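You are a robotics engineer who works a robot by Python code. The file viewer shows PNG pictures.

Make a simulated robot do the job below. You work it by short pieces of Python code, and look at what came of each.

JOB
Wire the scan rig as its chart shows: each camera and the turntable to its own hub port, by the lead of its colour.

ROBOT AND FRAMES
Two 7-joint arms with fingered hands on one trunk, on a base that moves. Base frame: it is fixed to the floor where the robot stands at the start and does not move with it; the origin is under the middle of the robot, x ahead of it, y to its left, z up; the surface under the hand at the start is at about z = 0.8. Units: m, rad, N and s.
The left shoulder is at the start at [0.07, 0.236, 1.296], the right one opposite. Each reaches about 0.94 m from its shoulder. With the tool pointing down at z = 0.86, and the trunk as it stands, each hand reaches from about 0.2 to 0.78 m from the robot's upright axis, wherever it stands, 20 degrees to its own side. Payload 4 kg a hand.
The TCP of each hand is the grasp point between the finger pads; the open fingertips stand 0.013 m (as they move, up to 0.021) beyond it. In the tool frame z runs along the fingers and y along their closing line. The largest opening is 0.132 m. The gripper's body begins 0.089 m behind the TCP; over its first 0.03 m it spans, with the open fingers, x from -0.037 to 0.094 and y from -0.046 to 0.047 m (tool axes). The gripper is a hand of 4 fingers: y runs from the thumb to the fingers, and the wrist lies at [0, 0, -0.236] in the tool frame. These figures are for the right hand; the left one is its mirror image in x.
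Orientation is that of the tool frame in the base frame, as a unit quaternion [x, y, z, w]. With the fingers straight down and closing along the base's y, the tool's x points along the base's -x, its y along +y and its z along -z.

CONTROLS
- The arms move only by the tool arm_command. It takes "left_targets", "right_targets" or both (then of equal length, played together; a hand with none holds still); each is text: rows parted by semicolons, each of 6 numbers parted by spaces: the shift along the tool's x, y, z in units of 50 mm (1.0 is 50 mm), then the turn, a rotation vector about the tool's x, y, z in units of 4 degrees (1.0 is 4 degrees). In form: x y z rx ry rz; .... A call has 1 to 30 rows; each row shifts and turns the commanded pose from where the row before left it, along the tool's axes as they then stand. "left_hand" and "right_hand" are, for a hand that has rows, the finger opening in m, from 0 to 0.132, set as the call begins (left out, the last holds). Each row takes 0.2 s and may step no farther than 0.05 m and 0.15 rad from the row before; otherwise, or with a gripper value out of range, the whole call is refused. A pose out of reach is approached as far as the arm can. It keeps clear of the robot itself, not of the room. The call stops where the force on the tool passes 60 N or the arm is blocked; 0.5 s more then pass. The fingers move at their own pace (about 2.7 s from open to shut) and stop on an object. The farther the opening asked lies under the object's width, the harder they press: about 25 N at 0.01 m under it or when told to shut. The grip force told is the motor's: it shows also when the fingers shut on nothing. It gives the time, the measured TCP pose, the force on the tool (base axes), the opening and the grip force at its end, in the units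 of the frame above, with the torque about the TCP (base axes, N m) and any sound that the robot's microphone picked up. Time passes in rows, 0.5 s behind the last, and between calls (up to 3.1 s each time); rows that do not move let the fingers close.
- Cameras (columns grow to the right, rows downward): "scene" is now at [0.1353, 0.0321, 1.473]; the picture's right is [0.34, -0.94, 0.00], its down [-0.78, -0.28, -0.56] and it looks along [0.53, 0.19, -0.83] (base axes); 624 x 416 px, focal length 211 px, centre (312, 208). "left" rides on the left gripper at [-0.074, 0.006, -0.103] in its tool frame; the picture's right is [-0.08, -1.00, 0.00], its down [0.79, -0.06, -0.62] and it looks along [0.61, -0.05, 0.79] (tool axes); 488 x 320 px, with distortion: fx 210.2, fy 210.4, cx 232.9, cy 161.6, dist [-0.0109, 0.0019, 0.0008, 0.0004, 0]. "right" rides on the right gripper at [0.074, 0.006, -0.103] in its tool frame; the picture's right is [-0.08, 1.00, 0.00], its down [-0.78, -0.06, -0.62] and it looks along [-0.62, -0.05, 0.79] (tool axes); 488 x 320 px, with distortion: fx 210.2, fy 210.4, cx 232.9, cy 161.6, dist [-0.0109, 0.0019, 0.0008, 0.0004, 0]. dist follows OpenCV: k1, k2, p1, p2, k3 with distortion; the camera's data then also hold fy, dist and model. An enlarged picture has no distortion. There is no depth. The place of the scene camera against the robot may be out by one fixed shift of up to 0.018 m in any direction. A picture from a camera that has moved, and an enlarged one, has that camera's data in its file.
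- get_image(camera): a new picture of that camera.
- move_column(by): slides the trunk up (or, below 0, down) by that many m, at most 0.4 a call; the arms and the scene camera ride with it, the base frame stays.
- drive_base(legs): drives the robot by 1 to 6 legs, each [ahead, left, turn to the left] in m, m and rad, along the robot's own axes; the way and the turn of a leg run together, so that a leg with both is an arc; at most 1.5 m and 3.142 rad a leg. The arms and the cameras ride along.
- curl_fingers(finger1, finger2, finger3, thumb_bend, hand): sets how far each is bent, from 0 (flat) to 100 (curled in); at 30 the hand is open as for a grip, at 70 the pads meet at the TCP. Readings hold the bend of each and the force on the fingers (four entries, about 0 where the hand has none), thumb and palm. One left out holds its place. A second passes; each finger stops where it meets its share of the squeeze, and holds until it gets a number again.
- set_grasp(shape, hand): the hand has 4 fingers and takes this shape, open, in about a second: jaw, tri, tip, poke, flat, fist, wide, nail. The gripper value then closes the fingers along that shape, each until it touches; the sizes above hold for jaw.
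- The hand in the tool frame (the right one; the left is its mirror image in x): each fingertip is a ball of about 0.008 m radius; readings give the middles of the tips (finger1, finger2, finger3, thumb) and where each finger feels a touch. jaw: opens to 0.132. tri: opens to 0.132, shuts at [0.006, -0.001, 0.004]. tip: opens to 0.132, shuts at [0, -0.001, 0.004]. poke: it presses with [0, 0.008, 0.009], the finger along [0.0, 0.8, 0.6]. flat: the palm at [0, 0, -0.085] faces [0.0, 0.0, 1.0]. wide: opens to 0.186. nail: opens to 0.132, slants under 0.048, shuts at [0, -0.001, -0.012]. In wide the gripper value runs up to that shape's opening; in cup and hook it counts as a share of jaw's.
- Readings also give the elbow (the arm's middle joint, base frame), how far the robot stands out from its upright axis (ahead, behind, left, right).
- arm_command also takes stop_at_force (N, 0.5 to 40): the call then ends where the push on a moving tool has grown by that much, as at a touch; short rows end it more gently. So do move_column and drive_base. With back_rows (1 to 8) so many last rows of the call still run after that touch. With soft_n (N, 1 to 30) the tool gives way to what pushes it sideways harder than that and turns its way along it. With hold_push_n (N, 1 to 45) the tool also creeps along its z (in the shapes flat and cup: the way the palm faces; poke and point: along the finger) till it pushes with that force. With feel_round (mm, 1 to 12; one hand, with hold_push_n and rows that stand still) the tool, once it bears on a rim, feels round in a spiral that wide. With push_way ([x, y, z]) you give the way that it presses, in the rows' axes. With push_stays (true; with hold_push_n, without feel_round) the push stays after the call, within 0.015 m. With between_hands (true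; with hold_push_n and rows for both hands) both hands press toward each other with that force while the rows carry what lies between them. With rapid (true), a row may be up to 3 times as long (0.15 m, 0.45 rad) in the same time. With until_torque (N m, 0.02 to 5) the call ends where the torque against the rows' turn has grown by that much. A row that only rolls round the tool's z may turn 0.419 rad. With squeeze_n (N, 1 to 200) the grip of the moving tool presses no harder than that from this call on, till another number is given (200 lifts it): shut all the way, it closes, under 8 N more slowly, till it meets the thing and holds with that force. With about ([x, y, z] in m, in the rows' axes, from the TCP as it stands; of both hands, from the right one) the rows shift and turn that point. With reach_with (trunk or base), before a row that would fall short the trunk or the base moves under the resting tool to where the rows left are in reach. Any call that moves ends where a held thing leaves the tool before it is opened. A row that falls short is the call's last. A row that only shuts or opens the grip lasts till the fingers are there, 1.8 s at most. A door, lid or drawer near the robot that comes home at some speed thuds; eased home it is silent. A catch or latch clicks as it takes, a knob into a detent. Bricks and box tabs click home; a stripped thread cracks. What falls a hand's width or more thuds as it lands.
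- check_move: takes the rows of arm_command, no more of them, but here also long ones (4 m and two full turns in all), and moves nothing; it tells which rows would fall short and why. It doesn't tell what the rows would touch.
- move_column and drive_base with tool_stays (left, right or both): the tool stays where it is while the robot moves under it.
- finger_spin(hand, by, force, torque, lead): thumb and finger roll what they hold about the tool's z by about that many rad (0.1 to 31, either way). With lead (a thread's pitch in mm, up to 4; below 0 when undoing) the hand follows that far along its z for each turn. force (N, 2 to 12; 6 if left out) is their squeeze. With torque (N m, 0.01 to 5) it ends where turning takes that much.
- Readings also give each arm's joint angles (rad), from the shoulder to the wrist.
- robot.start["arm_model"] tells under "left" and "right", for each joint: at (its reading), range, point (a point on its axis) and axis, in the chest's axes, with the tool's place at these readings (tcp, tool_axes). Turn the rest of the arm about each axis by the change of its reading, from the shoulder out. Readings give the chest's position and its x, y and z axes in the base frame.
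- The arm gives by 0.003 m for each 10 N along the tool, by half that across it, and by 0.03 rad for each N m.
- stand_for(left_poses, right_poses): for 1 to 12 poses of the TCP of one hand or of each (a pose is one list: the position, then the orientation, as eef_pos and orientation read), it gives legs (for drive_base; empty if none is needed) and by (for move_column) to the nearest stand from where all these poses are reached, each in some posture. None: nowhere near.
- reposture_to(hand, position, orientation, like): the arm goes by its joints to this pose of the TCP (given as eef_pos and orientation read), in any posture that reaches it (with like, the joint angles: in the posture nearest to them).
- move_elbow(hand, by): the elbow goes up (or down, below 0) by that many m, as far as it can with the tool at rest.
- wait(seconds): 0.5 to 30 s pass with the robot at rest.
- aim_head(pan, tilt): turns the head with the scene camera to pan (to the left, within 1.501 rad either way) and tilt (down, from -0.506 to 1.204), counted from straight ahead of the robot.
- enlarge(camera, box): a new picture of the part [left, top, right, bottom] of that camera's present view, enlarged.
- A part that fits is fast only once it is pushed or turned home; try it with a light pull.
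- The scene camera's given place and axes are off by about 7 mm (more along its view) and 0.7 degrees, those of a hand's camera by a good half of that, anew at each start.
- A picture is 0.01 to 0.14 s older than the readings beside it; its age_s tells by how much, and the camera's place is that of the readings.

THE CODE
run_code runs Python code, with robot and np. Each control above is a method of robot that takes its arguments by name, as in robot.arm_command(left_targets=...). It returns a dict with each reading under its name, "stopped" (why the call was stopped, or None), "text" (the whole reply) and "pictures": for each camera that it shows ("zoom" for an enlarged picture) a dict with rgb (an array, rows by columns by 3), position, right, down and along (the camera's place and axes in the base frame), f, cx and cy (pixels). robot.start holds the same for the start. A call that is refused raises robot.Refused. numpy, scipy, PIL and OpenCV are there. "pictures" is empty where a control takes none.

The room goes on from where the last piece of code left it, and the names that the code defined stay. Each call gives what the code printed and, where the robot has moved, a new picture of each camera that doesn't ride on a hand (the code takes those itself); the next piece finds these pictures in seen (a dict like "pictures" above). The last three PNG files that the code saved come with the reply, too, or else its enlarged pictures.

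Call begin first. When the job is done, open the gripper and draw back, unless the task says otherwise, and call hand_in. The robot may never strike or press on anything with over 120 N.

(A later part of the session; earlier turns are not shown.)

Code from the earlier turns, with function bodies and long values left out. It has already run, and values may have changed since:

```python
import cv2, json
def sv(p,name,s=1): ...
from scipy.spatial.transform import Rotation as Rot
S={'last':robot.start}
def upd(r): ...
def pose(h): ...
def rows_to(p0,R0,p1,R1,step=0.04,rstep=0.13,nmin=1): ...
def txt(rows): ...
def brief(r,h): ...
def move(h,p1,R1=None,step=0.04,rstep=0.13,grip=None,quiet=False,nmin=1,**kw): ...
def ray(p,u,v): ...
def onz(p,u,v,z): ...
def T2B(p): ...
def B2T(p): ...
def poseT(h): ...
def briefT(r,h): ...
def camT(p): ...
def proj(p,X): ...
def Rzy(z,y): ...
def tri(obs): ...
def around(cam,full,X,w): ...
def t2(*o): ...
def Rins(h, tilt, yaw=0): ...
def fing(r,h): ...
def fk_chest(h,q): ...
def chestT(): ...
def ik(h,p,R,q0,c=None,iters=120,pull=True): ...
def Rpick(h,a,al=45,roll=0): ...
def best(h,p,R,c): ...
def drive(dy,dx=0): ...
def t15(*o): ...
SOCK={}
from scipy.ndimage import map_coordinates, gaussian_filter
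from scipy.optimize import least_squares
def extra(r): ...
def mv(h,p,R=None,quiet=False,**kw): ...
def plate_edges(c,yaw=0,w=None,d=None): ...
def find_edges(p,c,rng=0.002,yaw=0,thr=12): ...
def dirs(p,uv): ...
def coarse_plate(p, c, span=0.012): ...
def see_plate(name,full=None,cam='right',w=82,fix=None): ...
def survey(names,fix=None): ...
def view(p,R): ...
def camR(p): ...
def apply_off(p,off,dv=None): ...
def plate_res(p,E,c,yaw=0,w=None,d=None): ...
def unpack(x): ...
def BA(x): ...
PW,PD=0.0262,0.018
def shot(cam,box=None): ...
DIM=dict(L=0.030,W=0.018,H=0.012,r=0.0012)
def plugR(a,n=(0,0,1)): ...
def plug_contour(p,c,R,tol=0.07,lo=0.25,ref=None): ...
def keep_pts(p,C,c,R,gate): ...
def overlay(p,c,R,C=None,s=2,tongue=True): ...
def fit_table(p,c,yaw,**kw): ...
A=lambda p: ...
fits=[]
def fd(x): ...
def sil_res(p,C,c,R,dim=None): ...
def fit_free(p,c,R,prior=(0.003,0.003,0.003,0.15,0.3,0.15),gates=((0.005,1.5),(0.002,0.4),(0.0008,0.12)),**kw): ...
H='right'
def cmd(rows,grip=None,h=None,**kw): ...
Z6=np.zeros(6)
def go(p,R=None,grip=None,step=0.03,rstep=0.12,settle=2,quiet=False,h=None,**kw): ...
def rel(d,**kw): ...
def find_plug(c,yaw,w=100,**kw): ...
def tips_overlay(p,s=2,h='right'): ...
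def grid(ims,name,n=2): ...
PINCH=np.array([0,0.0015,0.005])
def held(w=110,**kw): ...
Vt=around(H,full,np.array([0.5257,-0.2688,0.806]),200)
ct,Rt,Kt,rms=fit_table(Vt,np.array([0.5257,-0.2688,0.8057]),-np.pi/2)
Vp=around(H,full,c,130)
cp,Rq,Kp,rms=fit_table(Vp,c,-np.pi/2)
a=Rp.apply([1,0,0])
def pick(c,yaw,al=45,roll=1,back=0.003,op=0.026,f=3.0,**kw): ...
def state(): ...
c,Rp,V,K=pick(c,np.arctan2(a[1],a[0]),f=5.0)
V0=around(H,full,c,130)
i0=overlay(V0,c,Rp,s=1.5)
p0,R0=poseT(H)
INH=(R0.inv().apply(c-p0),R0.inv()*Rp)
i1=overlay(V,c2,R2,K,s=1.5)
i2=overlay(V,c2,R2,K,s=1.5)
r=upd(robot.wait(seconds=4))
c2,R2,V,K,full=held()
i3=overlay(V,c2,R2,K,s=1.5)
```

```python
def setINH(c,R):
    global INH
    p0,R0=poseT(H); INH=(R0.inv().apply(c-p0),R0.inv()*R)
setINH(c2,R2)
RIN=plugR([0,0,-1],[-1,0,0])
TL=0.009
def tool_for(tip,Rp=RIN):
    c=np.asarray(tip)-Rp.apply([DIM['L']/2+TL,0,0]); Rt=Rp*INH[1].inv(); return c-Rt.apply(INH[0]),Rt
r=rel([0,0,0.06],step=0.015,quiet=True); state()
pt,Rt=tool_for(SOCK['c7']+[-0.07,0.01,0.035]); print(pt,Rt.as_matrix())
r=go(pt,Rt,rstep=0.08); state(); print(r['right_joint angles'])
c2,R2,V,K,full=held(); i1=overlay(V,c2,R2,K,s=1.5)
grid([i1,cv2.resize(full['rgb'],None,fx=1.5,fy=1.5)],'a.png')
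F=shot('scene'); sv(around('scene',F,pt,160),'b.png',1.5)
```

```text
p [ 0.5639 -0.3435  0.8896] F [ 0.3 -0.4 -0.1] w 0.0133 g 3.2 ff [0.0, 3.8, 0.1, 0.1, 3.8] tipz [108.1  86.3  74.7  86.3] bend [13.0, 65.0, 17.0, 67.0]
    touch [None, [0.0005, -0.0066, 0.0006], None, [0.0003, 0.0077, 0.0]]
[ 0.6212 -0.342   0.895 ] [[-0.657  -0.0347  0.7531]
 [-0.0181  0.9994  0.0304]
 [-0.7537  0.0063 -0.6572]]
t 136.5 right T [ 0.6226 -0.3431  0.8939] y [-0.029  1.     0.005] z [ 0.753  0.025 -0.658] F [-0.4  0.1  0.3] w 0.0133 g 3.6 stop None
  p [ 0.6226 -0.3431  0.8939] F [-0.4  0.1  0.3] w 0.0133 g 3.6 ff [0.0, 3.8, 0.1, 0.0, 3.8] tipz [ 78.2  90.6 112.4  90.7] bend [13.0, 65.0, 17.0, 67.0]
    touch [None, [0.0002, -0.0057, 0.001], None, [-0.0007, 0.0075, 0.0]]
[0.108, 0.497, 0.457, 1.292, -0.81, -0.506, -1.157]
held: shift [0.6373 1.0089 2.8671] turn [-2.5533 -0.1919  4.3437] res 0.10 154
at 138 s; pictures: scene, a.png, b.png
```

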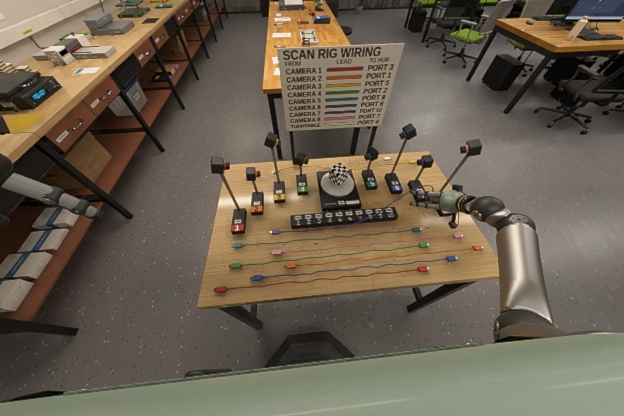

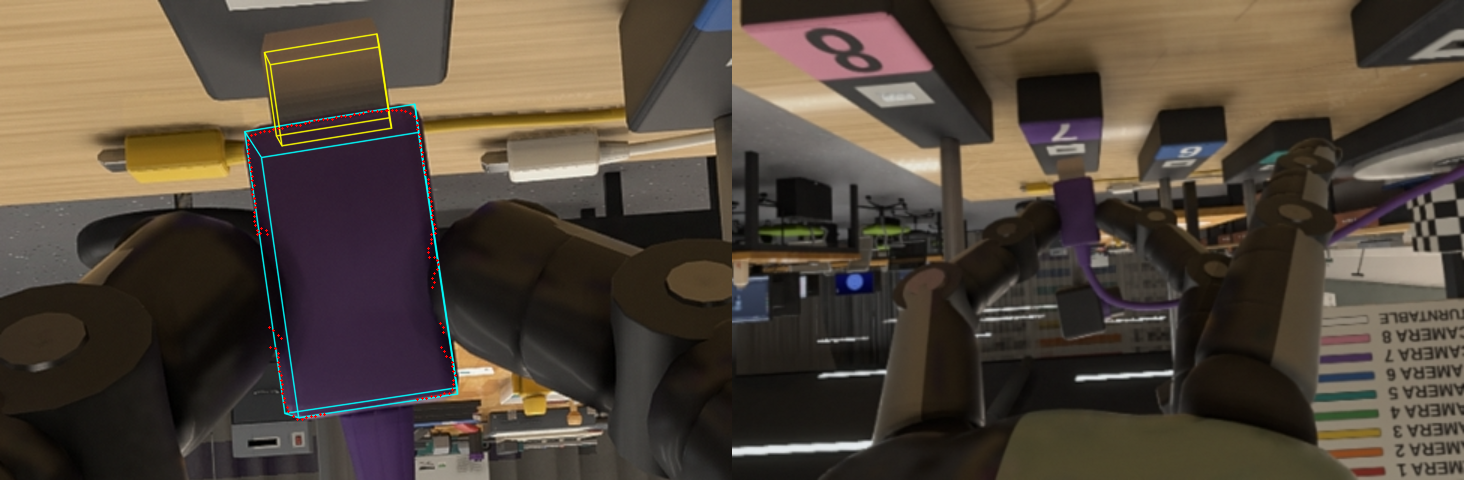

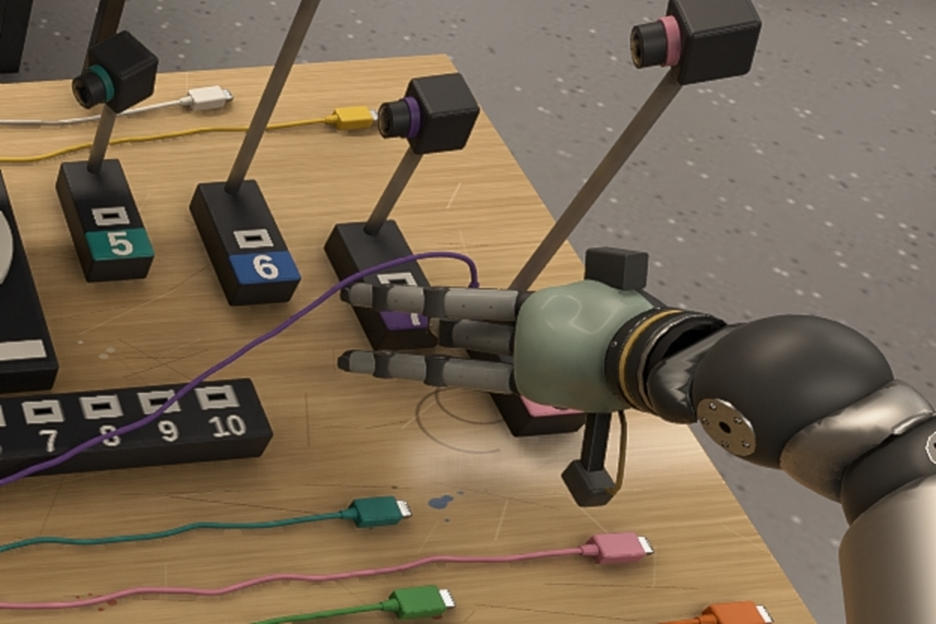

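```python
def pinch_pt():
    p0,R0=poseT(H); return p0+R0.apply(PINCH)
def fit_held(p,c,R,sig=(0.001,0.002,0.0003,0.1,0.08,0.15),**kw):
    C,col=plug_contour(p,c,R,**kw); x=np.zeros(6); pv=pinch_pt(); pl=R.inv().apply(pv-c)
    def mk(x):
        R2=R*Rot.from_rotvec(x[3:]); return pv+R.apply(x[:3])-R2.apply(pl),R2
    for gate,fs in ((0.005,1.5),(0.002,0.4),(0.0008,0.12)):
        cc,RR=mk(x); K=keep_pts(p,C,cc,RR,gate)
        o=RR.inv().apply(p['position']-cc); D=RR.inv().apply(dirs(p,K)); q=o+D*((0.005-o[2])/D[:,2])[:,None]
        K=K[np.abs(q[:,0]-pl[0]+0.001)>0.007]
        def fun(x):
            r=sil_res(p,K,*mk(x))*1000/fs; return np.r_[0.6*np.sign(r)*np.sqrt(np.log1p(r*r)),x/np.array(sig)]
        f=least_squares(fun,x,x_scale=[.001]*3+[.05]*3); x=f.x
    return (*mk(x),K,np.median(np.abs(sil_res(p,K,*mk(x))))*1000,x,pl)
def held(w=110,**kw):
    p0,R0=poseT(H); c=p0+R0.apply(INH[0]); R=R0*INH[1]; full=shot(H); V=around(H,full,c+R.apply([0.006,0,0]),w)
    c2,R2,K,m,x,pl=fit_held(V,c,R,**kw); print('held: pinch',(pl*1000).round(1),'shift',(x[:3]*1000).round(1),'turn',np.rad2deg(x[3:]).round(1),'res %.2f'%m,len(K))
    return c2,R2,V,K,full
def tip_of(c,R): return c+R.apply([DIM['L']/2+TL,0,0])
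def draw_sock(im,p,c,s):
    for hw,col in (((PD/2,PW/2),(0,255,0)),((0.0029,0.0068),(255,0,255))):
        uv=(proj(p,c+np.array([[1,1,0],[1,-1,0],[-1,-1,0],[-1,1,0]])*[hw[0],hw[1],0])+.5)*s-.5
        cv2.polylines(im,[np.round(uv*16).astype(np.int32)],True,col,1,cv2.LINE_AA,4)
    return im
def bright(p,g=0.7):
    q=dict(p); q['rgb']=(255*(p['rgb']/255.)**g).astype(np.uint8); return q
c2,R2,V,K,full=held(); setINH(c2,R2)
o=see_plate('c7',full); print(o['c'],o['rms'],len(o['E']))
pt,Rt=tool_for(SOCK['c7']+[0,0,0.012])
r=go(pt+[0,0,0.015],Rt,step=0.02,quiet=True,settle=0); r=go(pt,Rt,step=0.01); state()
c2,R2,V,K,full=held(); print('tip-sock',(tip_of(c2,R2)-SOCK['c7'])*1000); i1=draw_sock(overlay(bright(V),c2,R2,K,s=1.5),V,SOCK['c7'],1.5)
Vs=around(H,full,SOCK['c7']+[0,0,0.006],82); i2=draw_sock(overlay(bright(Vs),c2,R2,s=1.5),Vs,SOCK['c7'],1.5)
grid([i1,i2,cv2.resize(bright(Vs)['rgb'],None,fx=1.5,fy=1.5),cv2.resize(full['rgb'],None,fx=1.5,fy=1.5)],'a.png')
```

```text
held: pinch [-2.9  0.4 10. ] shift [1.5 1.1 0.3] turn [-0.3  0.6  5.3] res 0.09 119
[ 0.7057 -0.3492  0.8302] 0.0704612540448159 52
t 142.6 right T [ 0.693  -0.3496  0.8723] y [-0.036  0.994  0.103] z [ 0.746  0.095 -0.66 ] F [ 0.1  0.2 -0.6] w 0.0133 g 3.3 stop None
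  p [ 0.693  -0.3496  0.8723] F [ 0.1  0.2 -0.6] w 0.0133 g 3.3 ff [0.1, 3.8, 0.0, 0.0, 3.7] tipz [65.6 70.6 98.7 67.5] bend [13.0, 65.0, 17.0, 67.0]
    touch [None, [-0.0008, -0.005, 0.0013], None, [-0.0002, 0.0077, 0.0003]]
held: pinch [-4.5 -0.6  9.6] shift [0.4 0.5 0.5] turn [ 1.1  2.6 -0.4] res 0.15 118
tip-sock [ 2.1206  1.4873 10.9618]
at 143 s; pictures: scene, a.png
```

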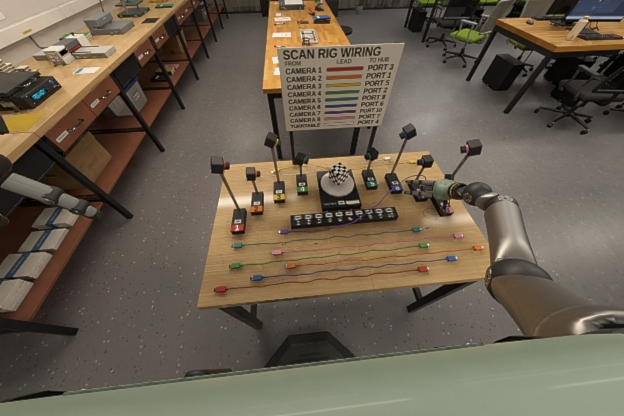

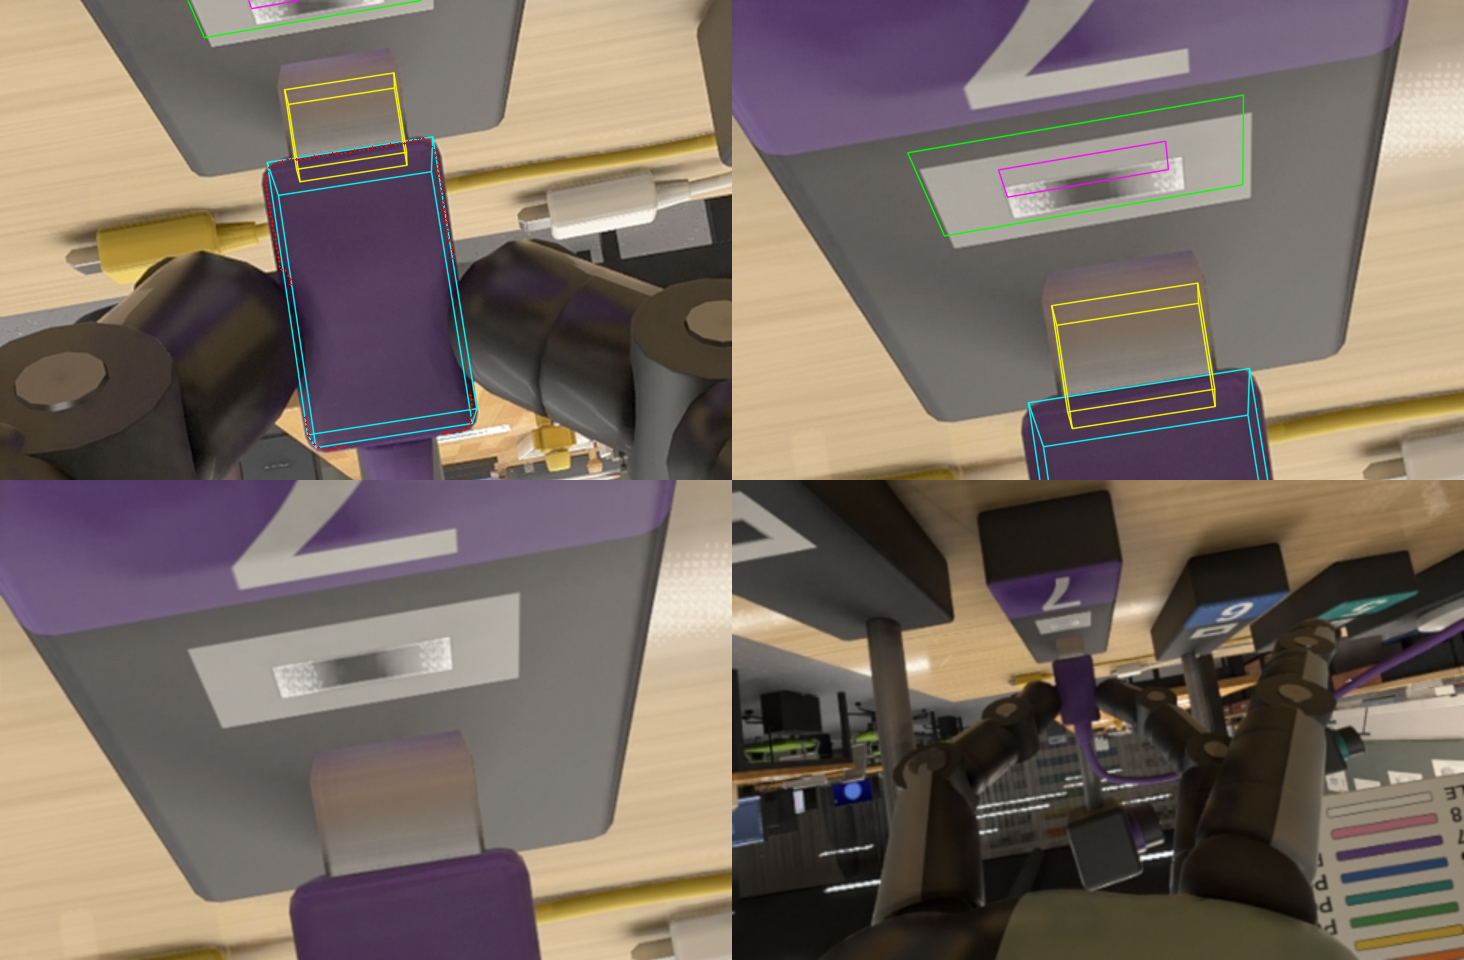

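```python
MOD=dict(L=0.0295,W=0.0178,H=0.012,r=0.0012,TL=0.009,TW=0.012,TH=0.0045,tt=0.0012)
def segs(m,a_p=None):
    L,W,Hh,r,TL_,TW,TH=[m[k] for k in ('L','W','H','r','TL','TW','TH')]; zt=Hh/2-r; out=[]
    for s in (-1,1):
        for a in (-0.0115,-0.008,-0.004,0.0,0.004,0.0075,0.011):
            if a_p is not None and abs(a-a_p+0.001)<0.0072: continue
            out.append(('b',np.array([a,s*W/2,zt]),np.array([0.0016,0,0]),np.array([0,s,0.])))
        for a in (0.003,0.0058): out.append(('t',np.array([L/2+a,s*TW/2,TH/2]),np.array([0.0013,0,0]),np.array([0,s,0.])))
        out.append(('r',np.array([-L/2,s*0.0061,-zt]),np.array([0,0.001,0]),np.array([-1.,0,0])))
    for y in (-0.0035,0,0.0035): out.append(('f',np.array([L/2,y,zt]),np.array([0,0.0017,0]),np.array([1.,0,0])))
    for y in (-0.0025,0.0025): out.append(('e',np.array([L/2+TL_,y,m['tt']]),np.array([0,0.002,0]),np.array([1.,0,0])))
    return out
def edge_search(p,c,R,a_p,rng,m=None):
    m=m or MOD; im=(p['rgb'].astype(np.float32)/255)**0.7; n=int(rng/0.00005); ts=np.arange(-n-8,n+9)*0.00005; out=[]
    for i,(k,m0,hv,nn) in enumerate(segs(m,a_p)):
        Pn=m0+np.linspace(-1,1,21)[None,:,None]*hv+ts[:,None,None]*nn
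        uv=proj(p,c+R.apply(Pn.reshape(-1,3)))
        if uv.min()<0 or uv[:,0].max()>im.shape[1]-1 or uv[:,1].max()>im.shape[0]-1: continue
        I=np.stack([map_coordinates(im[...,q],[uv[:,1],uv[:,0]],order=1).reshape(len(ts),21).mean(1) for q in range(3)],1)
        I=gaussian_filter(I,(1.5,0)); l=I.mean(1,keepdims=True)
        F_=np.c_[0.6*l,2.0*(I-l)]
        g=np.linalg.norm(np.gradient(F_,axis=0),axis=1)[8:-8]; tt=ts[8:-8]
        gw=g*np.exp(-0.5*(tt/(0.8*rng))**2)
        pk=[j for j in range(1,len(g)-1) if g[j]>=g[j-1] and g[j]>g[j+1] and gw[j]>0.55*gw.max()]
        if not pk or g.max()<0.002: continue
        j=pk[int(np.argmax(gw[pk]))]
        if k in 'te':
            near=[q for q in pk if 0<=q-j<=10]; j=max(near)
        d=(g[j-1]-g[j+1])/(2*(g[j-1]-2*g[j]+g[j+1])); t=tt[j]+d*0.00005
        out.append((i,*proj(p,c+R.apply(m0+t*nn)),g[j]))
    return np.array(out)
def edge_res(p,E,c,R,a_p,m=None):
    m=m or MOD; sg=segs(m,a_p); o=R.inv().apply(p['position']-c); D=R.inv().apply(dirs(p,E[:,1:3])); res=[]
    for e,d in zip(E,D):
        k,m0,hv,nn=sg[int(e[0])]; m0=m0.copy()
        if k=='r' and o[0]>-m['L']/2: m0[2]=-m0[2]
        q=o+d*(m0[2]-o[2])/d[2]; res.append((q-m0)@nn)
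    return np.array(res)
def ov2(p,c,R,E=None,s=1.5,g=0.7,m=None):
    m=m or MOD; im=cv2.resize(bright(p,g)['rgb'],None,fx=s,fy=s,interpolation=cv2.INTER_CUBIC); zt=m['H']/2-m['r']
    def poly(Pn,col):
        uv=(proj(p,c+R.apply(np.array(Pn)))+.5)*s-.5; cv2.polylines(im,[np.round(uv*16).astype(np.int32)],False,col,1,cv2.LINE_AA,4)
    L,W=m['L']/2,m['W']/2; poly([[L,W,zt],[L,-W,zt],[-L,-W,zt],[-L,W,zt],[L,W,zt]],(0,255,255))
    T=m['TW']/2; h=m['TH']/2; e=L+m['TL']; poly([[L,T,h],[e-.0015,T,h],[e,T-.001,m['tt']],[e,.001-T,m['tt']],[e-.0015,-T,h],[L,-T,h]],(255,255,0))
    if E is not None:
        for _,u,v,_g in E: cv2.circle(im,(int(round(((u+.5)*s-.5)*16)),int(round(((v+.5)*s-.5)*16))),40,(255,0,0),-1,cv2.LINE_AA,4)
    return im
ims=[]
for p,cg in ((V0,c),(fits[1][0],fits[1][1]),(fits[0][0],fits[0][1])):
    cc,RR,_,_=fit_table(p,np.r_[cg[:2],0.806],-np.pi/2+(0.11 if p is V0 else 0)); keys=['L','W','TL','TW']; m=dict(MOD); x=np.r_[0,0,0,[m[k] for k in keys]]
    mk=lambda x:(cc+[x[0],x[1],0],Rot.from_rotvec([0,0,x[2]])*RR,{**MOD,**dict(zip(keys,x[3:]))})
    for rng in (0.0015,0.0008):
        c_,R_,m=mk(x); E=edge_search(p,c_,R_,None,rng,m)
        f=least_squares(lambda x:edge_res(p,E,*mk(x)[:2],None,mk(x)[2])*1000,x,loss='cauchy',f_scale=0.1,x_scale=0.001); x=f.x
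    print(x[3:]*1000,np.round(f.fun,2)); c_,R_,m=mk(x); ims.append(ov2(p,c_,R_,E,m=m))
grid(ims[:2],'a.png')
```

```text
[29.8945 18.0739  8.933  11.8657] [ 0.05  0.05  0.04 -0.01 -0.02 -0.07 -0.08 -0.01  0.03 -0.01  0.03  0.03  0.04  0.04 -0.02 -0.06 -0.06  0.02 -0.04  0.01  0.01 -0.   -0.01  0.23 -0.04]
[29.9902 18.1185  9.1889 11.895 ] [ 0.02  0.02  0.01  0.   -0.   -0.02 -0.05  0.    0.01  0.01 -0.01  0.    0.03  0.02 -0.   -0.   -0.02  0.02 -0.04 -0.01  0.    0.   -0.   -0.01  0.01]
[29.6831 17.8897  9.0862 11.8377] [-0.01 -0.01 -0.   -0.   -0.    0.01  0.    0.01 -0.01  0.01 -0.03 -0.02  0.03  0.01  0.01  0.01 -0.01  0.01 -0.02 -0.01 -0.   -0.    0.    0.01 -0.01]
at 143 s; pictures: a.png
```

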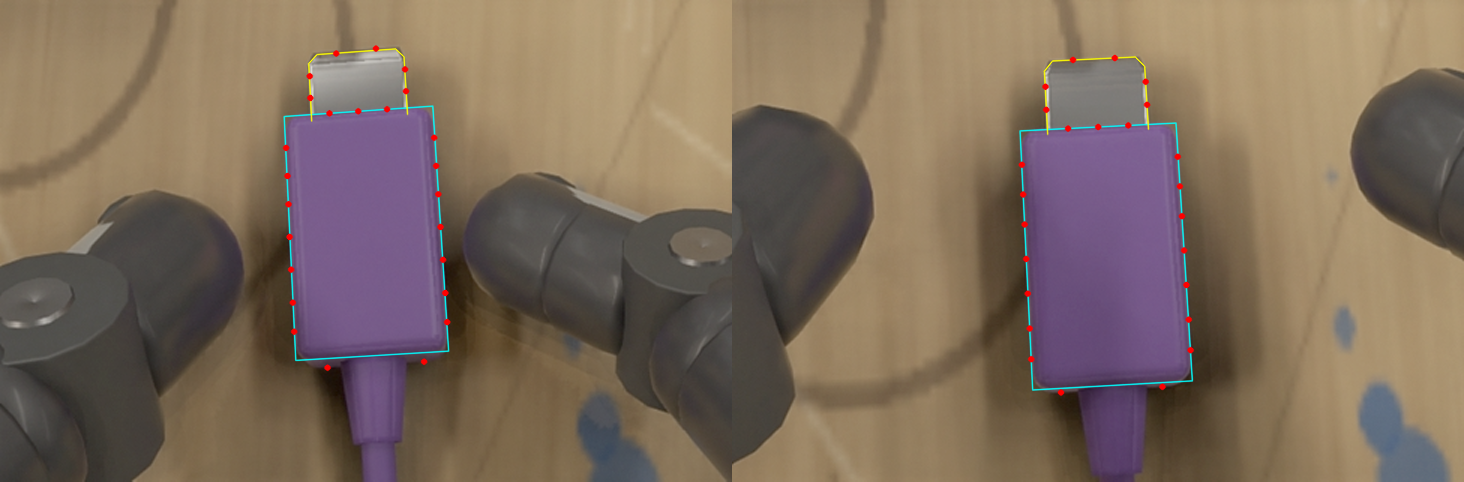

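```python
MOD.update(L=0.0299,W=0.018,TL=0.009,TW=0.01187); DIM.update(L=0.0293,W=0.0176); 
def tip_of(c,R): return c+R.apply([0.024,0,0])
def tool_for(tip,Rp=None):
    Rp=RIN if Rp is None else Rp
    c=np.asarray(tip)-Rp.apply([0.024,0,0]); Rt=Rp*INH[1].inv(); return c-Rt.apply(INH[0]),Rt
def fit_edges(p,c,R,sig=(0.002,0.002,0.001,0.06,0.1,0.15),rngs=(0.0025,0.0012,0.0007),pv=None):
    x=np.zeros(6); pv=pinch_pt() if pv is None else pv; pl=R.inv().apply(pv-c)
    def mk(x):
        R2=R*Rot.from_rotvec(x[3:]); return pv+R.apply(x[:3])-R2.apply(pl),R2
    for rng in rngs:
        E=edge_search(p,*mk(x),pl[0],rng); fs=0.08 if rng<0.001 else 0.25
        def fun(x):
            r=edge_res(p,E,*mk(x),pl[0])*1000/fs; return np.r_[np.sign(r)*np.sqrt(2*np.log1p(r*r/2)),x/np.array(sig)]
        f=least_squares(fun,x,x_scale=[.001]*3+[.05]*3); x=f.x
    return (*mk(x),E,edge_res(p,E,*mk(x),pl[0])*1000,x,pl)
def sock_in(p,name):
    # plate position from this picture, with its size fixing the range
    c0=SOCK[name]; c1,sc=coarse_plate(p,c0,0.006); E=find_edges(p,c1,thr=8)
    if len(E)<20: return None
    def fun(x):
        r=plate_res(p,E,c0+x,0.0015)*1000/0.08; return np.r_[0.5*np.sign(r)*np.sqrt(2*np.log1p(r*r/2)),x/np.array([.002,.002,.0006])]
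    f=least_squares(fun,c1-c0,x_scale=0.001); return c0+f.x,len(E),np.median(np.abs(plate_res(p,E,c0+f.x,0.0015)))*1000
p0,R0=poseT(H); cI=p0+R0.apply(INH[0]); RI=R0*INH[1]
cI=cI+RI.apply([0,0,0.003])
full=shot(H); V=around(H,full,cI+RI.apply([0.012,0,0]),140)
cI,RI,_,_,_,_=fit_held(V,cI,RI)
ims=[]
for sig in ((0.002,0.002,0.001,0.06,0.1,0.15),(0.002,0.002,0.005,0.2,0.3,0.15)):
    c2,R2,E,res,x,pl=fit_edges(V,cI,RI,sig); print('pinch',(R2.inv().apply(pinch_pt()-c2)*1000).round(1),'tilt',np.rad2deg((RIN.inv()*R2).as_rotvec()).round(1),res.round(2))
    sk=sock_in(V,'c7'); print(sk,'tip-sock',(tip_of(c2,R2)-sk[0])*1000)
    ims.append(draw_sock(ov2(V,c2,R2,E),V,sk[0],1.5))
grid(ims,'a.png')
```

```text
pinch [-2.7 -1.1  4.9] tilt [ 2.5 -7.3  0.1] [-0.02  0.05  0.11  0.56  0.65  0.01  0.02  0.04  0.01  0.04 -0.02  0.01  0.03  0.01 -0.04]
(array([ 0.7064, -0.3494,  0.8309]), 52, np.float64(0.03097261312991987)) tip-sock [-8.3042  0.5532 11.1499]
pinch [-2.4 -1.2  6.6] tilt [  0.8 -20.3  -0.5] [-0.01 -0.01 -0.02  0.27  0.31 -0.01 -0.01 -0.01  0.03  0.06 -0.01  0.    0.02 -0.   -0.01]
(array([ 0.7064, -0.3494,  0.8309]), 52, np.float64(0.03097261312991987)) tip-sock [-12.8006   0.8577  11.2179]
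at 143 s; pictures: a.png
```

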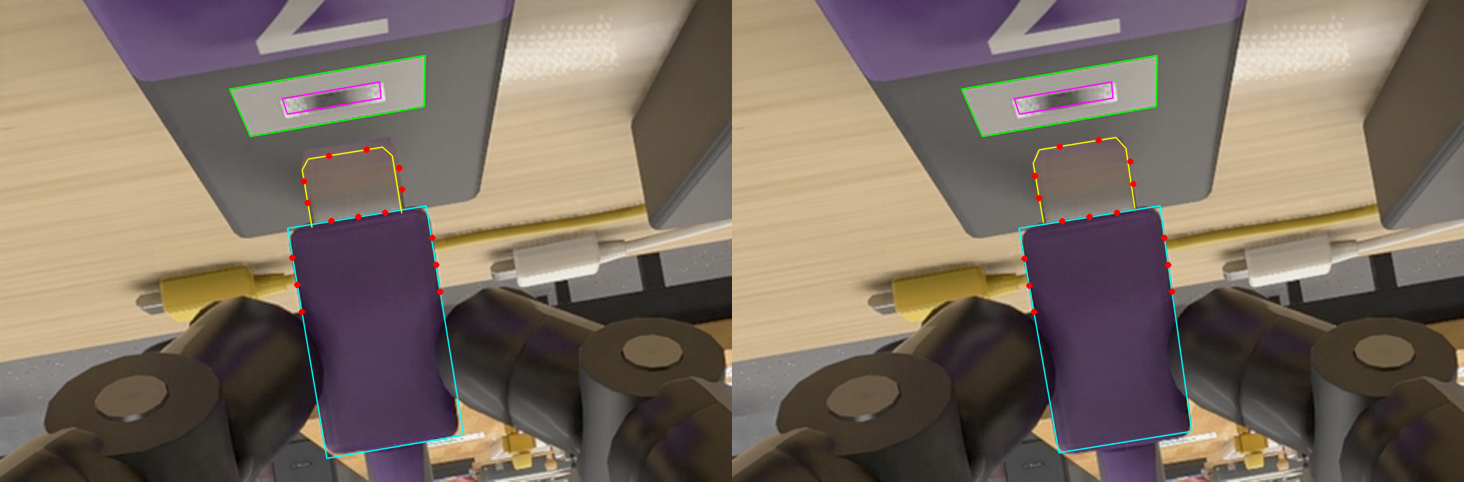

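```python
setINH(c2,R2)
def measure(name=None,w=140,sig=(0.002,0.002,0.002,0.1,0.3,0.15),rngs=(0.002,0.001,0.0007),keep=True,show=True):
    p0,R0=poseT(H); c=p0+R0.apply(INH[0]); R=R0*INH[1]; full=shot(H); V=around(H,full,c+R.apply([0.010,0,0]),w)
    best_=None
    for dp in (0,-0.17,0.17):
        pv=pinch_pt(); Rs=R*Rot.from_rotvec([0,dp,0]); cs=pv-Rs.apply(R.inv().apply(pv-c))
        try: o=fit_edges(V,cs,Rs,sig,rngs)
        except Exception as e: continue
        sc=np.sum(np.exp(-(o[3]/0.08)**2))-abs(dp)*2
        if best_ is None or sc>best_[0]: best_=(sc,o)
    c2,R2,E,res,x,pl=best_[1]
    M=dict(c=c2,R=R2,V=V,full=full,tip=tip_of(c2,R2),tilt=np.rad2deg((RIN.inv()*R2).as_rotvec()),n=int((abs(res)<0.12).sum()),N=len(res))
    s='  pinch %s tilt(a,w,n) %s inl %d/%d'%((R2.inv().apply(pinch_pt()-c2)*1000).round(1),M['tilt'].round(1),M['n'],M['N'])
    im=ov2(V,c2,R2,E)
    if name:
        sk=sock_in(V,name)
        if sk is None or sk[2]>0.12: sk=(SOCK[name],0,9)
        M['sock']=sk[0]; M['d']=M['tip']-sk[0]; s+=' tip-sock %s (plate n%d r%.2f off %s)'%((M['d']*1000).round(1),sk[1],sk[2],((sk[0]-SOCK[name])*1000).round(1)); draw_sock(im,V,sk[0],1.5)
    M['im']=im
    if show: print(s)
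    if keep: setINH(c2,R2)
    return M
M=measure('c7'); i1=M['im']
Rw=RIN*Rot.from_rotvec([0,np.deg2rad(M['tilt'][1]+6),0])
pt,Rt=tool_for(M['sock']+[0,0,0.005],Rw); print(Rt.as_matrix()[:,2])
r=go(pt,Rt,step=0.005,rstep=0.04)
M=measure('c7'); i2=M['im']
grid([i1,i2],'a.png')
```

```text
pinch [-2.4 -1.2  6.4] tilt(a,w,n) [  1.4 -20.1  -0.6] inl 15/17 tip-sock [-12.9   0.9  11.3] (plate n52 r0.03 off [1.6 0.5 0.7])
[ 0.808   0.1106 -0.5787]
t 143.7 right T [ 0.7024 -0.3519  0.8664] y [-0.063  0.994  0.087] z [ 0.809  0.102 -0.579] F [ 0.7 -0.1 -0.9] w 0.0133 g 3.5 stop None
  pinch [-3.2 -1.4  6.2] tilt(a,w,n) [  0.1 -13.2  -0.1] inl 13/17 tip-sock [ 0.1 -0.3  5.8] (plate n52 r0.01 off [ 1.1 -1.  -0.3])
at 144 s; pictures: scene, a.png
```

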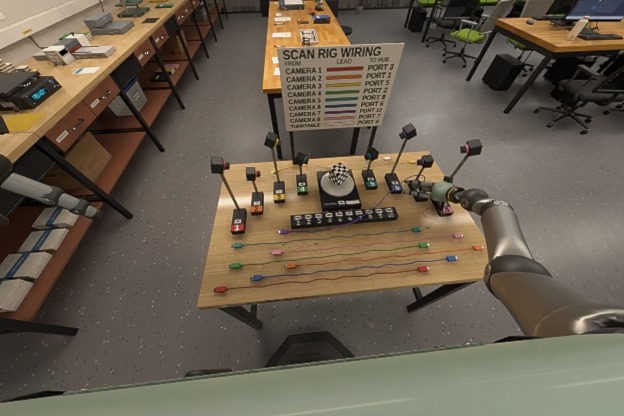

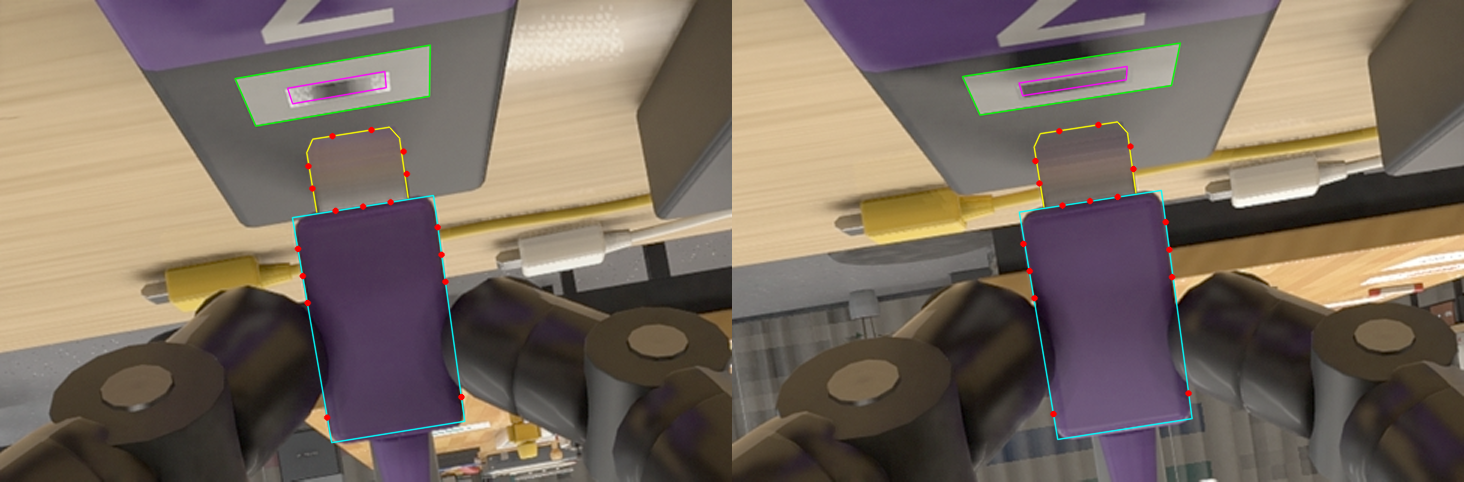

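```python
r=rel([0,0.0003,-0.008],step=0.001,settle=0,stop_at_force=1.5,quiet=True); state()
M=measure('c7'); i1=M['im']
grid([i1,cv2.resize(bright(around(H,M['full'],SOCK['c7'],82))['rgb'],None,fx=1.5,fy=1.5)],'a.png')
```

```text
!! stopped in row 9 (right hand): the force on the tool changed by as much as was asked; the commanded pose now lies on the row's line, as far along as the tool got
  p [ 0.7016 -0.3514  0.8598] F [-0.   0.3  0.1] w 0.0136 g 3.9 ff [0.0, 4.3, 0.0, 0.1, 4.4] tipz [50.1 58.2 86.  56.1] bend [13.0, 65.0, 17.0, 67.0]
    touch [None, [-0.0001, -0.0056, 0.001], None, [0.0001, 0.0068, 0.0001]]
  pinch [-3.   0.2  7.5] tilt(a,w,n) [-4.  -7.8 -0.6] inl 15/17 tip-sock [ 2.7  1.2 -0.9] (plate n44 r0.01 off [1.6 0.3 0. ])
at 146 s; pictures: scene, a.png
```

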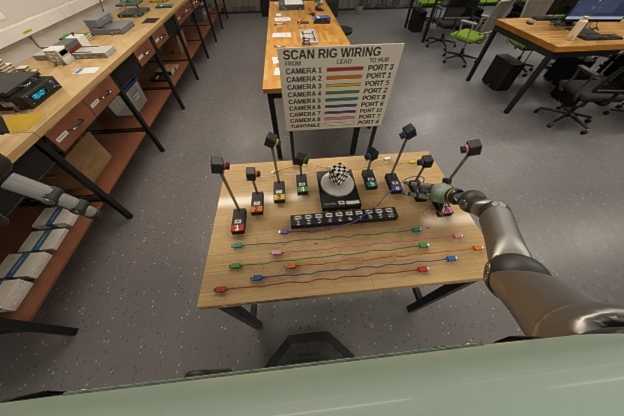

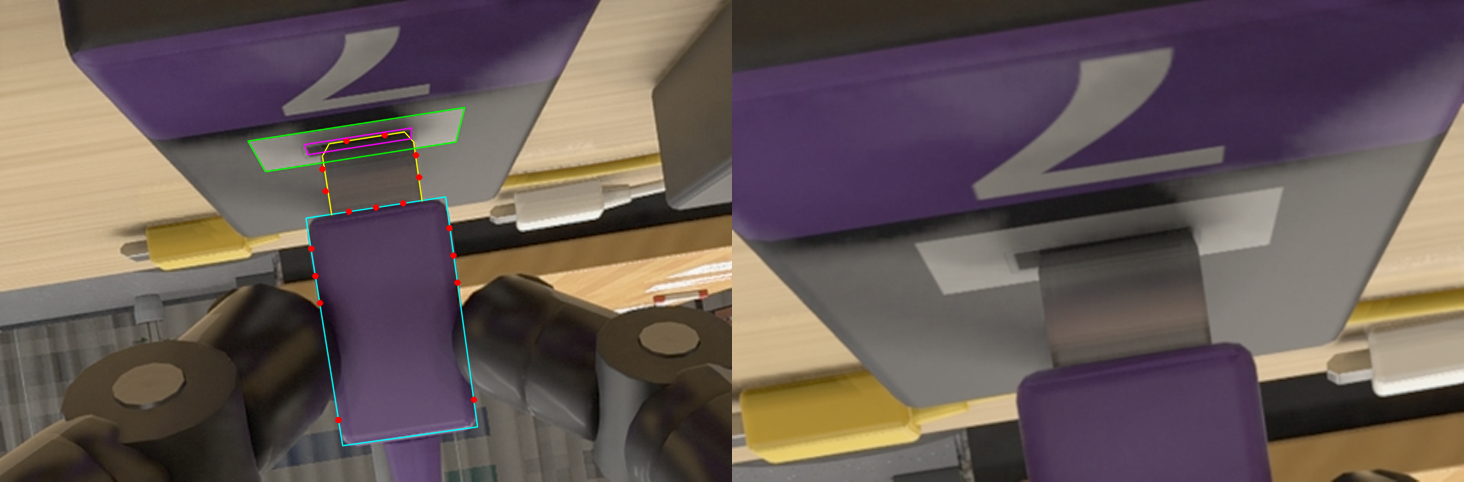

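```python
r=rel([-0.004,-0.001,-0.001],step=0.001,settle=1,quiet=True); state()
M=measure('c7'); i1=M['im']
r=rel([-0.001,0,-0.004],step=0.0007,settle=0,stop_at_force=2.0,quiet=True); state()
M=measure('c7'); i2=M['im']
grid([i1,i2],'a.png')
```

```text
p [ 0.6989 -0.3496  0.859 ] F [1.1 0.9 0.5] w 0.0132 g 3.1 ff [0.0, 4.0, 0.0, 0.0, 3.8] tipz [49.3 57.4 85.6 55.3] bend [13.0, 65.0, 17.0, 67.0]
    touch [None, [-0.0004, -0.0058, 0.0009], None, [0.0007, 0.007, -0.0003]]
  pinch [-3.1 -1.1  6.3] tilt(a,w,n) [-2.5 -1.  -0.3] inl 16/19 tip-sock [ 3.3  1.1 -0.9] (plate n45 r0.01 off [ 0.5  0.5 -0.3])
  !! stopped in row 5 (right hand): the force on the tool changed by as much as was asked; the commanded pose now lies on the row's line, as far along as the tool got
  p [ 0.6964 -0.3519  0.8583] F [-0.1  0.2  1.1] w 0.0138 g 5.5 ff [0.0, 5.8, 0.1, 0.1, 5.6] tipz [47.3 56.7 83.2 54.6] bend [14.0, 65.0, 21.0, 67.0]
    touch [None, [0.0001, -0.0057, 0.0007], None, [-0.0001, 0.0077, -0.0005]]
  pinch [-2.6  0.5  9.8] tilt(a,w,n) [-1.6 -4.5 -0.8] inl 15/19 tip-sock [ 1.   0.6 -2.1] (plate n45 r0.00 off [2.  0.5 0.2])
at 149 s; pictures: scene, a.png
```

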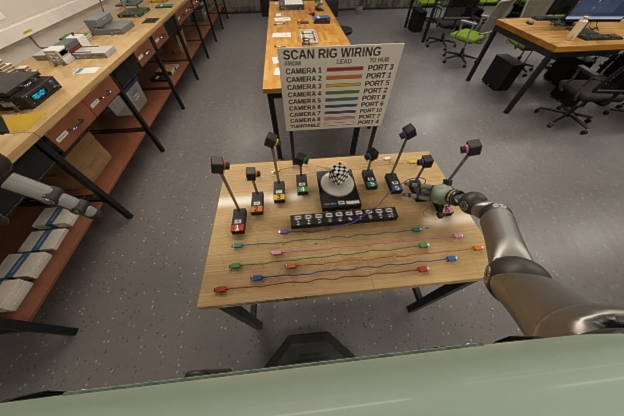

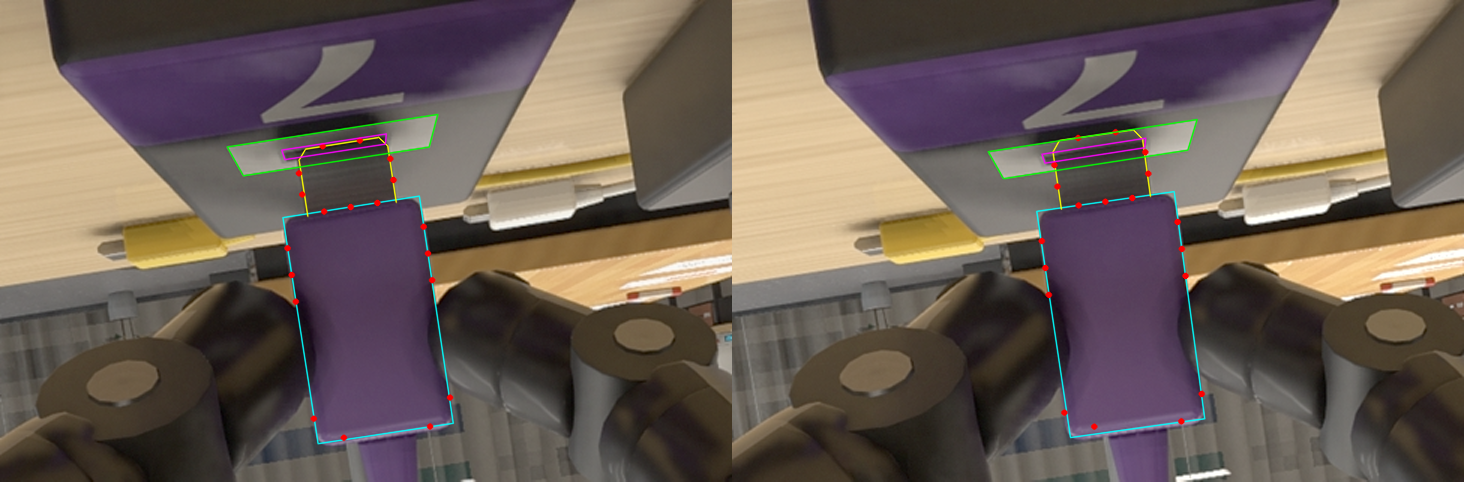

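```python
_segs=segs; NOTIP=[False]
def segs(m,a_p=None):
    s=_segs(m,a_p)
    if NOTIP[0]: s=[x for x in s if x[0] not in 'et']
    return s
NOTIP[0]=True
ims=[]
for k in range(3):
    r=rel([0,0,-0.0015],step=0.00075,settle=2,quiet=True); state()
    M=measure('c7',sig=(0.002,0.002,0.001,0.05,0.05,0.1)); ims.append(M['im'])
    if B2T(r[H+'_wrist_force'])[2]>6: break
grid(ims[-2:],'a.png')
```

```text
p [ 0.6974 -0.3516  0.8568] F [ 0.3 -0.2  2.6] w 0.0142 g 7.7 ff [0.0, 7.5, 0.1, 0.0, 7.2] tipz [47.  55.2 80.9 53.1] bend [14.0, 66.0, 24.0, 66.0]
    touch [None, [0.0002, -0.0056, 0.0007], None, [0.0004, 0.0076, 0.0014]]
  pinch [-3.   0.4  6.8] tilt(a,w,n) [-2.3  7.7 -1.5] inl 13/13 tip-sock [ 5.1  0.8 -1.6] (plate n45 r0.01 off [ 1.6  1.  -0.4])
  p [ 0.697  -0.3518  0.8556] F [-1.  -0.1  3.3] w 0.0142 g 8.8 ff [0.1, 7.8, 0.0, 0.1, 7.4] tipz [43.5 54.  78.2 51.9] bend [16.0, 66.0, 27.0, 66.0]
    touch [None, [-0.0007, -0.0056, 0.0001], None, [0.0003, 0.0071, 0.001]]
  pinch [-1.1 -0.8  6.3] tilt(a,w,n) [-3.1  7.  -2. ] inl 12/13 tip-sock [ 3.8  0.8 -2.2] (plate n45 r0.01 off [ 1.5 -0.2  0.8])
  p [ 0.697  -0.3515  0.8555] F [-0.1  0.2  4.7] w 0.0141 g 8.0 ff [0.1, 7.6, 0.0, 0.0, 7.7] tipz [43.5 53.9 78.1 51.8] bend [16.0, 66.0, 27.0, 66.0]
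    touch [None, [0.0008, -0.0056, 0.0008], None, [-0.0007, 0.0078, 0.0019]]
  pinch [-0.9 -0.8  6.1] tilt(a,w,n) [-3.6  6.4 -1.4] inl 10/11 tip-sock [ 3.3  0.8 -2.3] (plate n45 r0.01 off [ 1.5 -0.1  0.8])
at 152 s; pictures: scene, a.png
```

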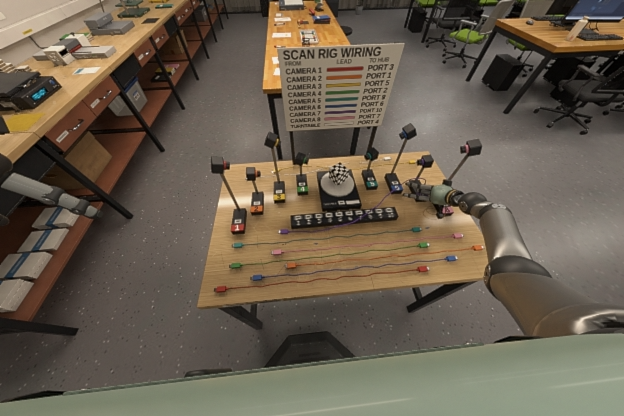

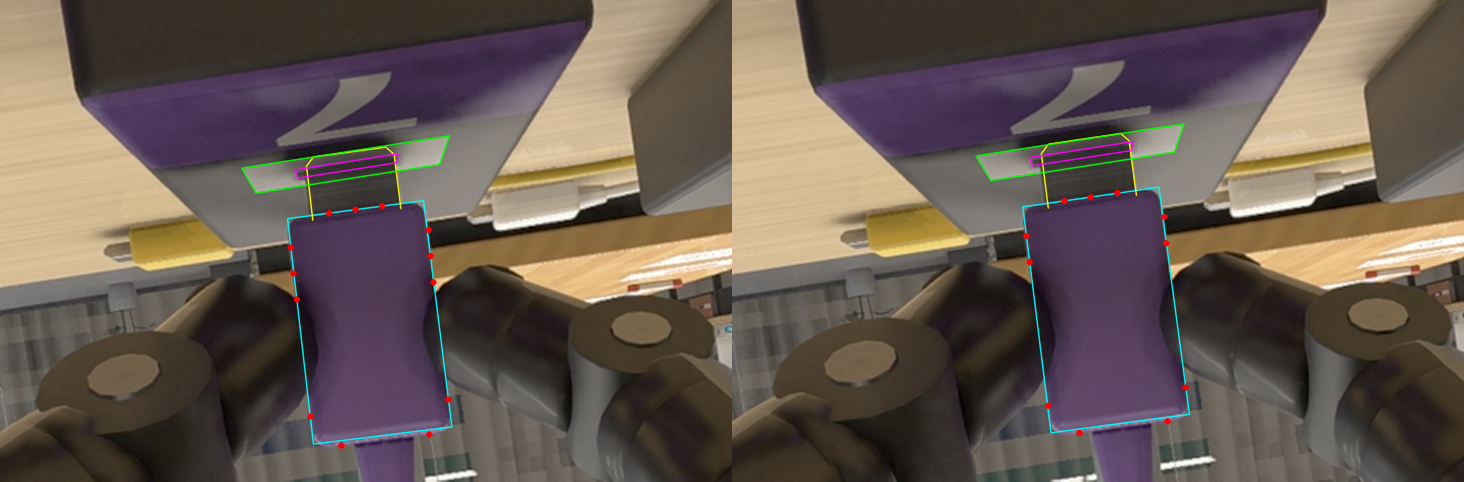

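```python
F=shot('scene'); Vs=around('scene',F,SOCK['c7']+[0,0,0.02],104); 
Vh=around(H,shot(H),SOCK['c7']+[0,0,0.003],82)
grid([cv2.resize(bright(Vs)['rgb'],(732,482),interpolation=cv2.INTER_CUBIC),cv2.resize(bright(Vh,0.5)['rgb'],None,fx=1.5,fy=1.5,interpolation=cv2.INTER_CUBIC)],'a.png')
print(poseT('left')[0],S['last']['left_joint angles'])
```

```text
[0.3794 0.6173 1.2499] [0.03, 2.271, 0.105, 2.154, -1.236, 0.641, -2.417]
at 152 s; pictures: a.png
```

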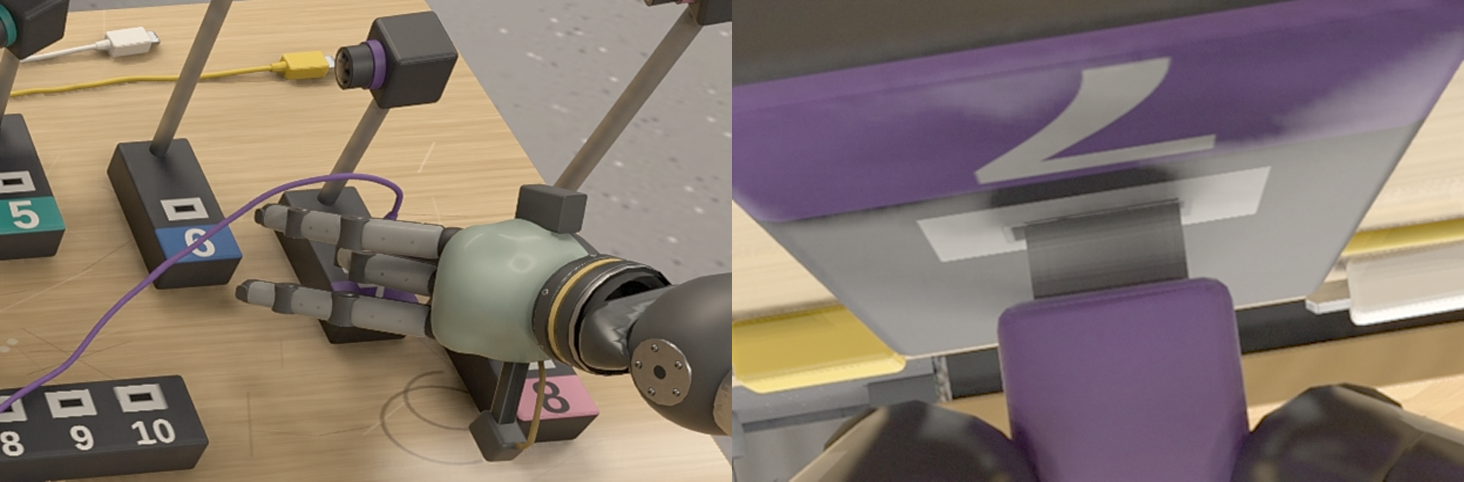

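```python
def push_rows(ds,F,**kw):
    p,R=poseT(H); rows=[np.r_[R.inv().apply(np.asarray(d,float))/0.05,0,0,0] for d in ds]
    return cmd(rows,hold_push_n=F,push_way=[float(v) for v in R.inv().apply([0,0,-1])],**kw)
r=push_rows([[0.0005,-0.0003,0]]*4+[[0,0,0]]*4,6,squeeze_n=12); state()
M=measure('c7',sig=(0.002,0.002,0.001,0.05,0.05,0.1))
Vh=around(H,M['full'],SOCK['c7']+[0,0,0.003],82)
grid([M['im'],cv2.resize(bright(Vh,0.5)['rgb'],None,fx=1.5,fy=1.5,interpolation=cv2.INTER_CUBIC)],'a.png')
```

```text
p [ 0.6981 -0.3517  0.854 ] F [-2.   1.6  6. ] w 0.0144 g 11.8 ff [0.0, 13.0, 0.0, 0.0, 11.9] tipz [42.1 52.1 76.7 50.3] bend [16.0, 66.0, 27.0, 66.0]
    touch [None, [-0.0009, -0.0046, -0.0001], None, [-0.0011, 0.0071, 0.0015]]
  pinch [-0.4 -1.6  5.5] tilt(a,w,n) [-3.9  6.1 -2.9] inl 9/11 tip-sock [ 4.3  0.6 -3. ] (plate n45 r0.01 off [ 0.9 -0.3  0.3])
at 154 s; pictures: scene, a.png
```

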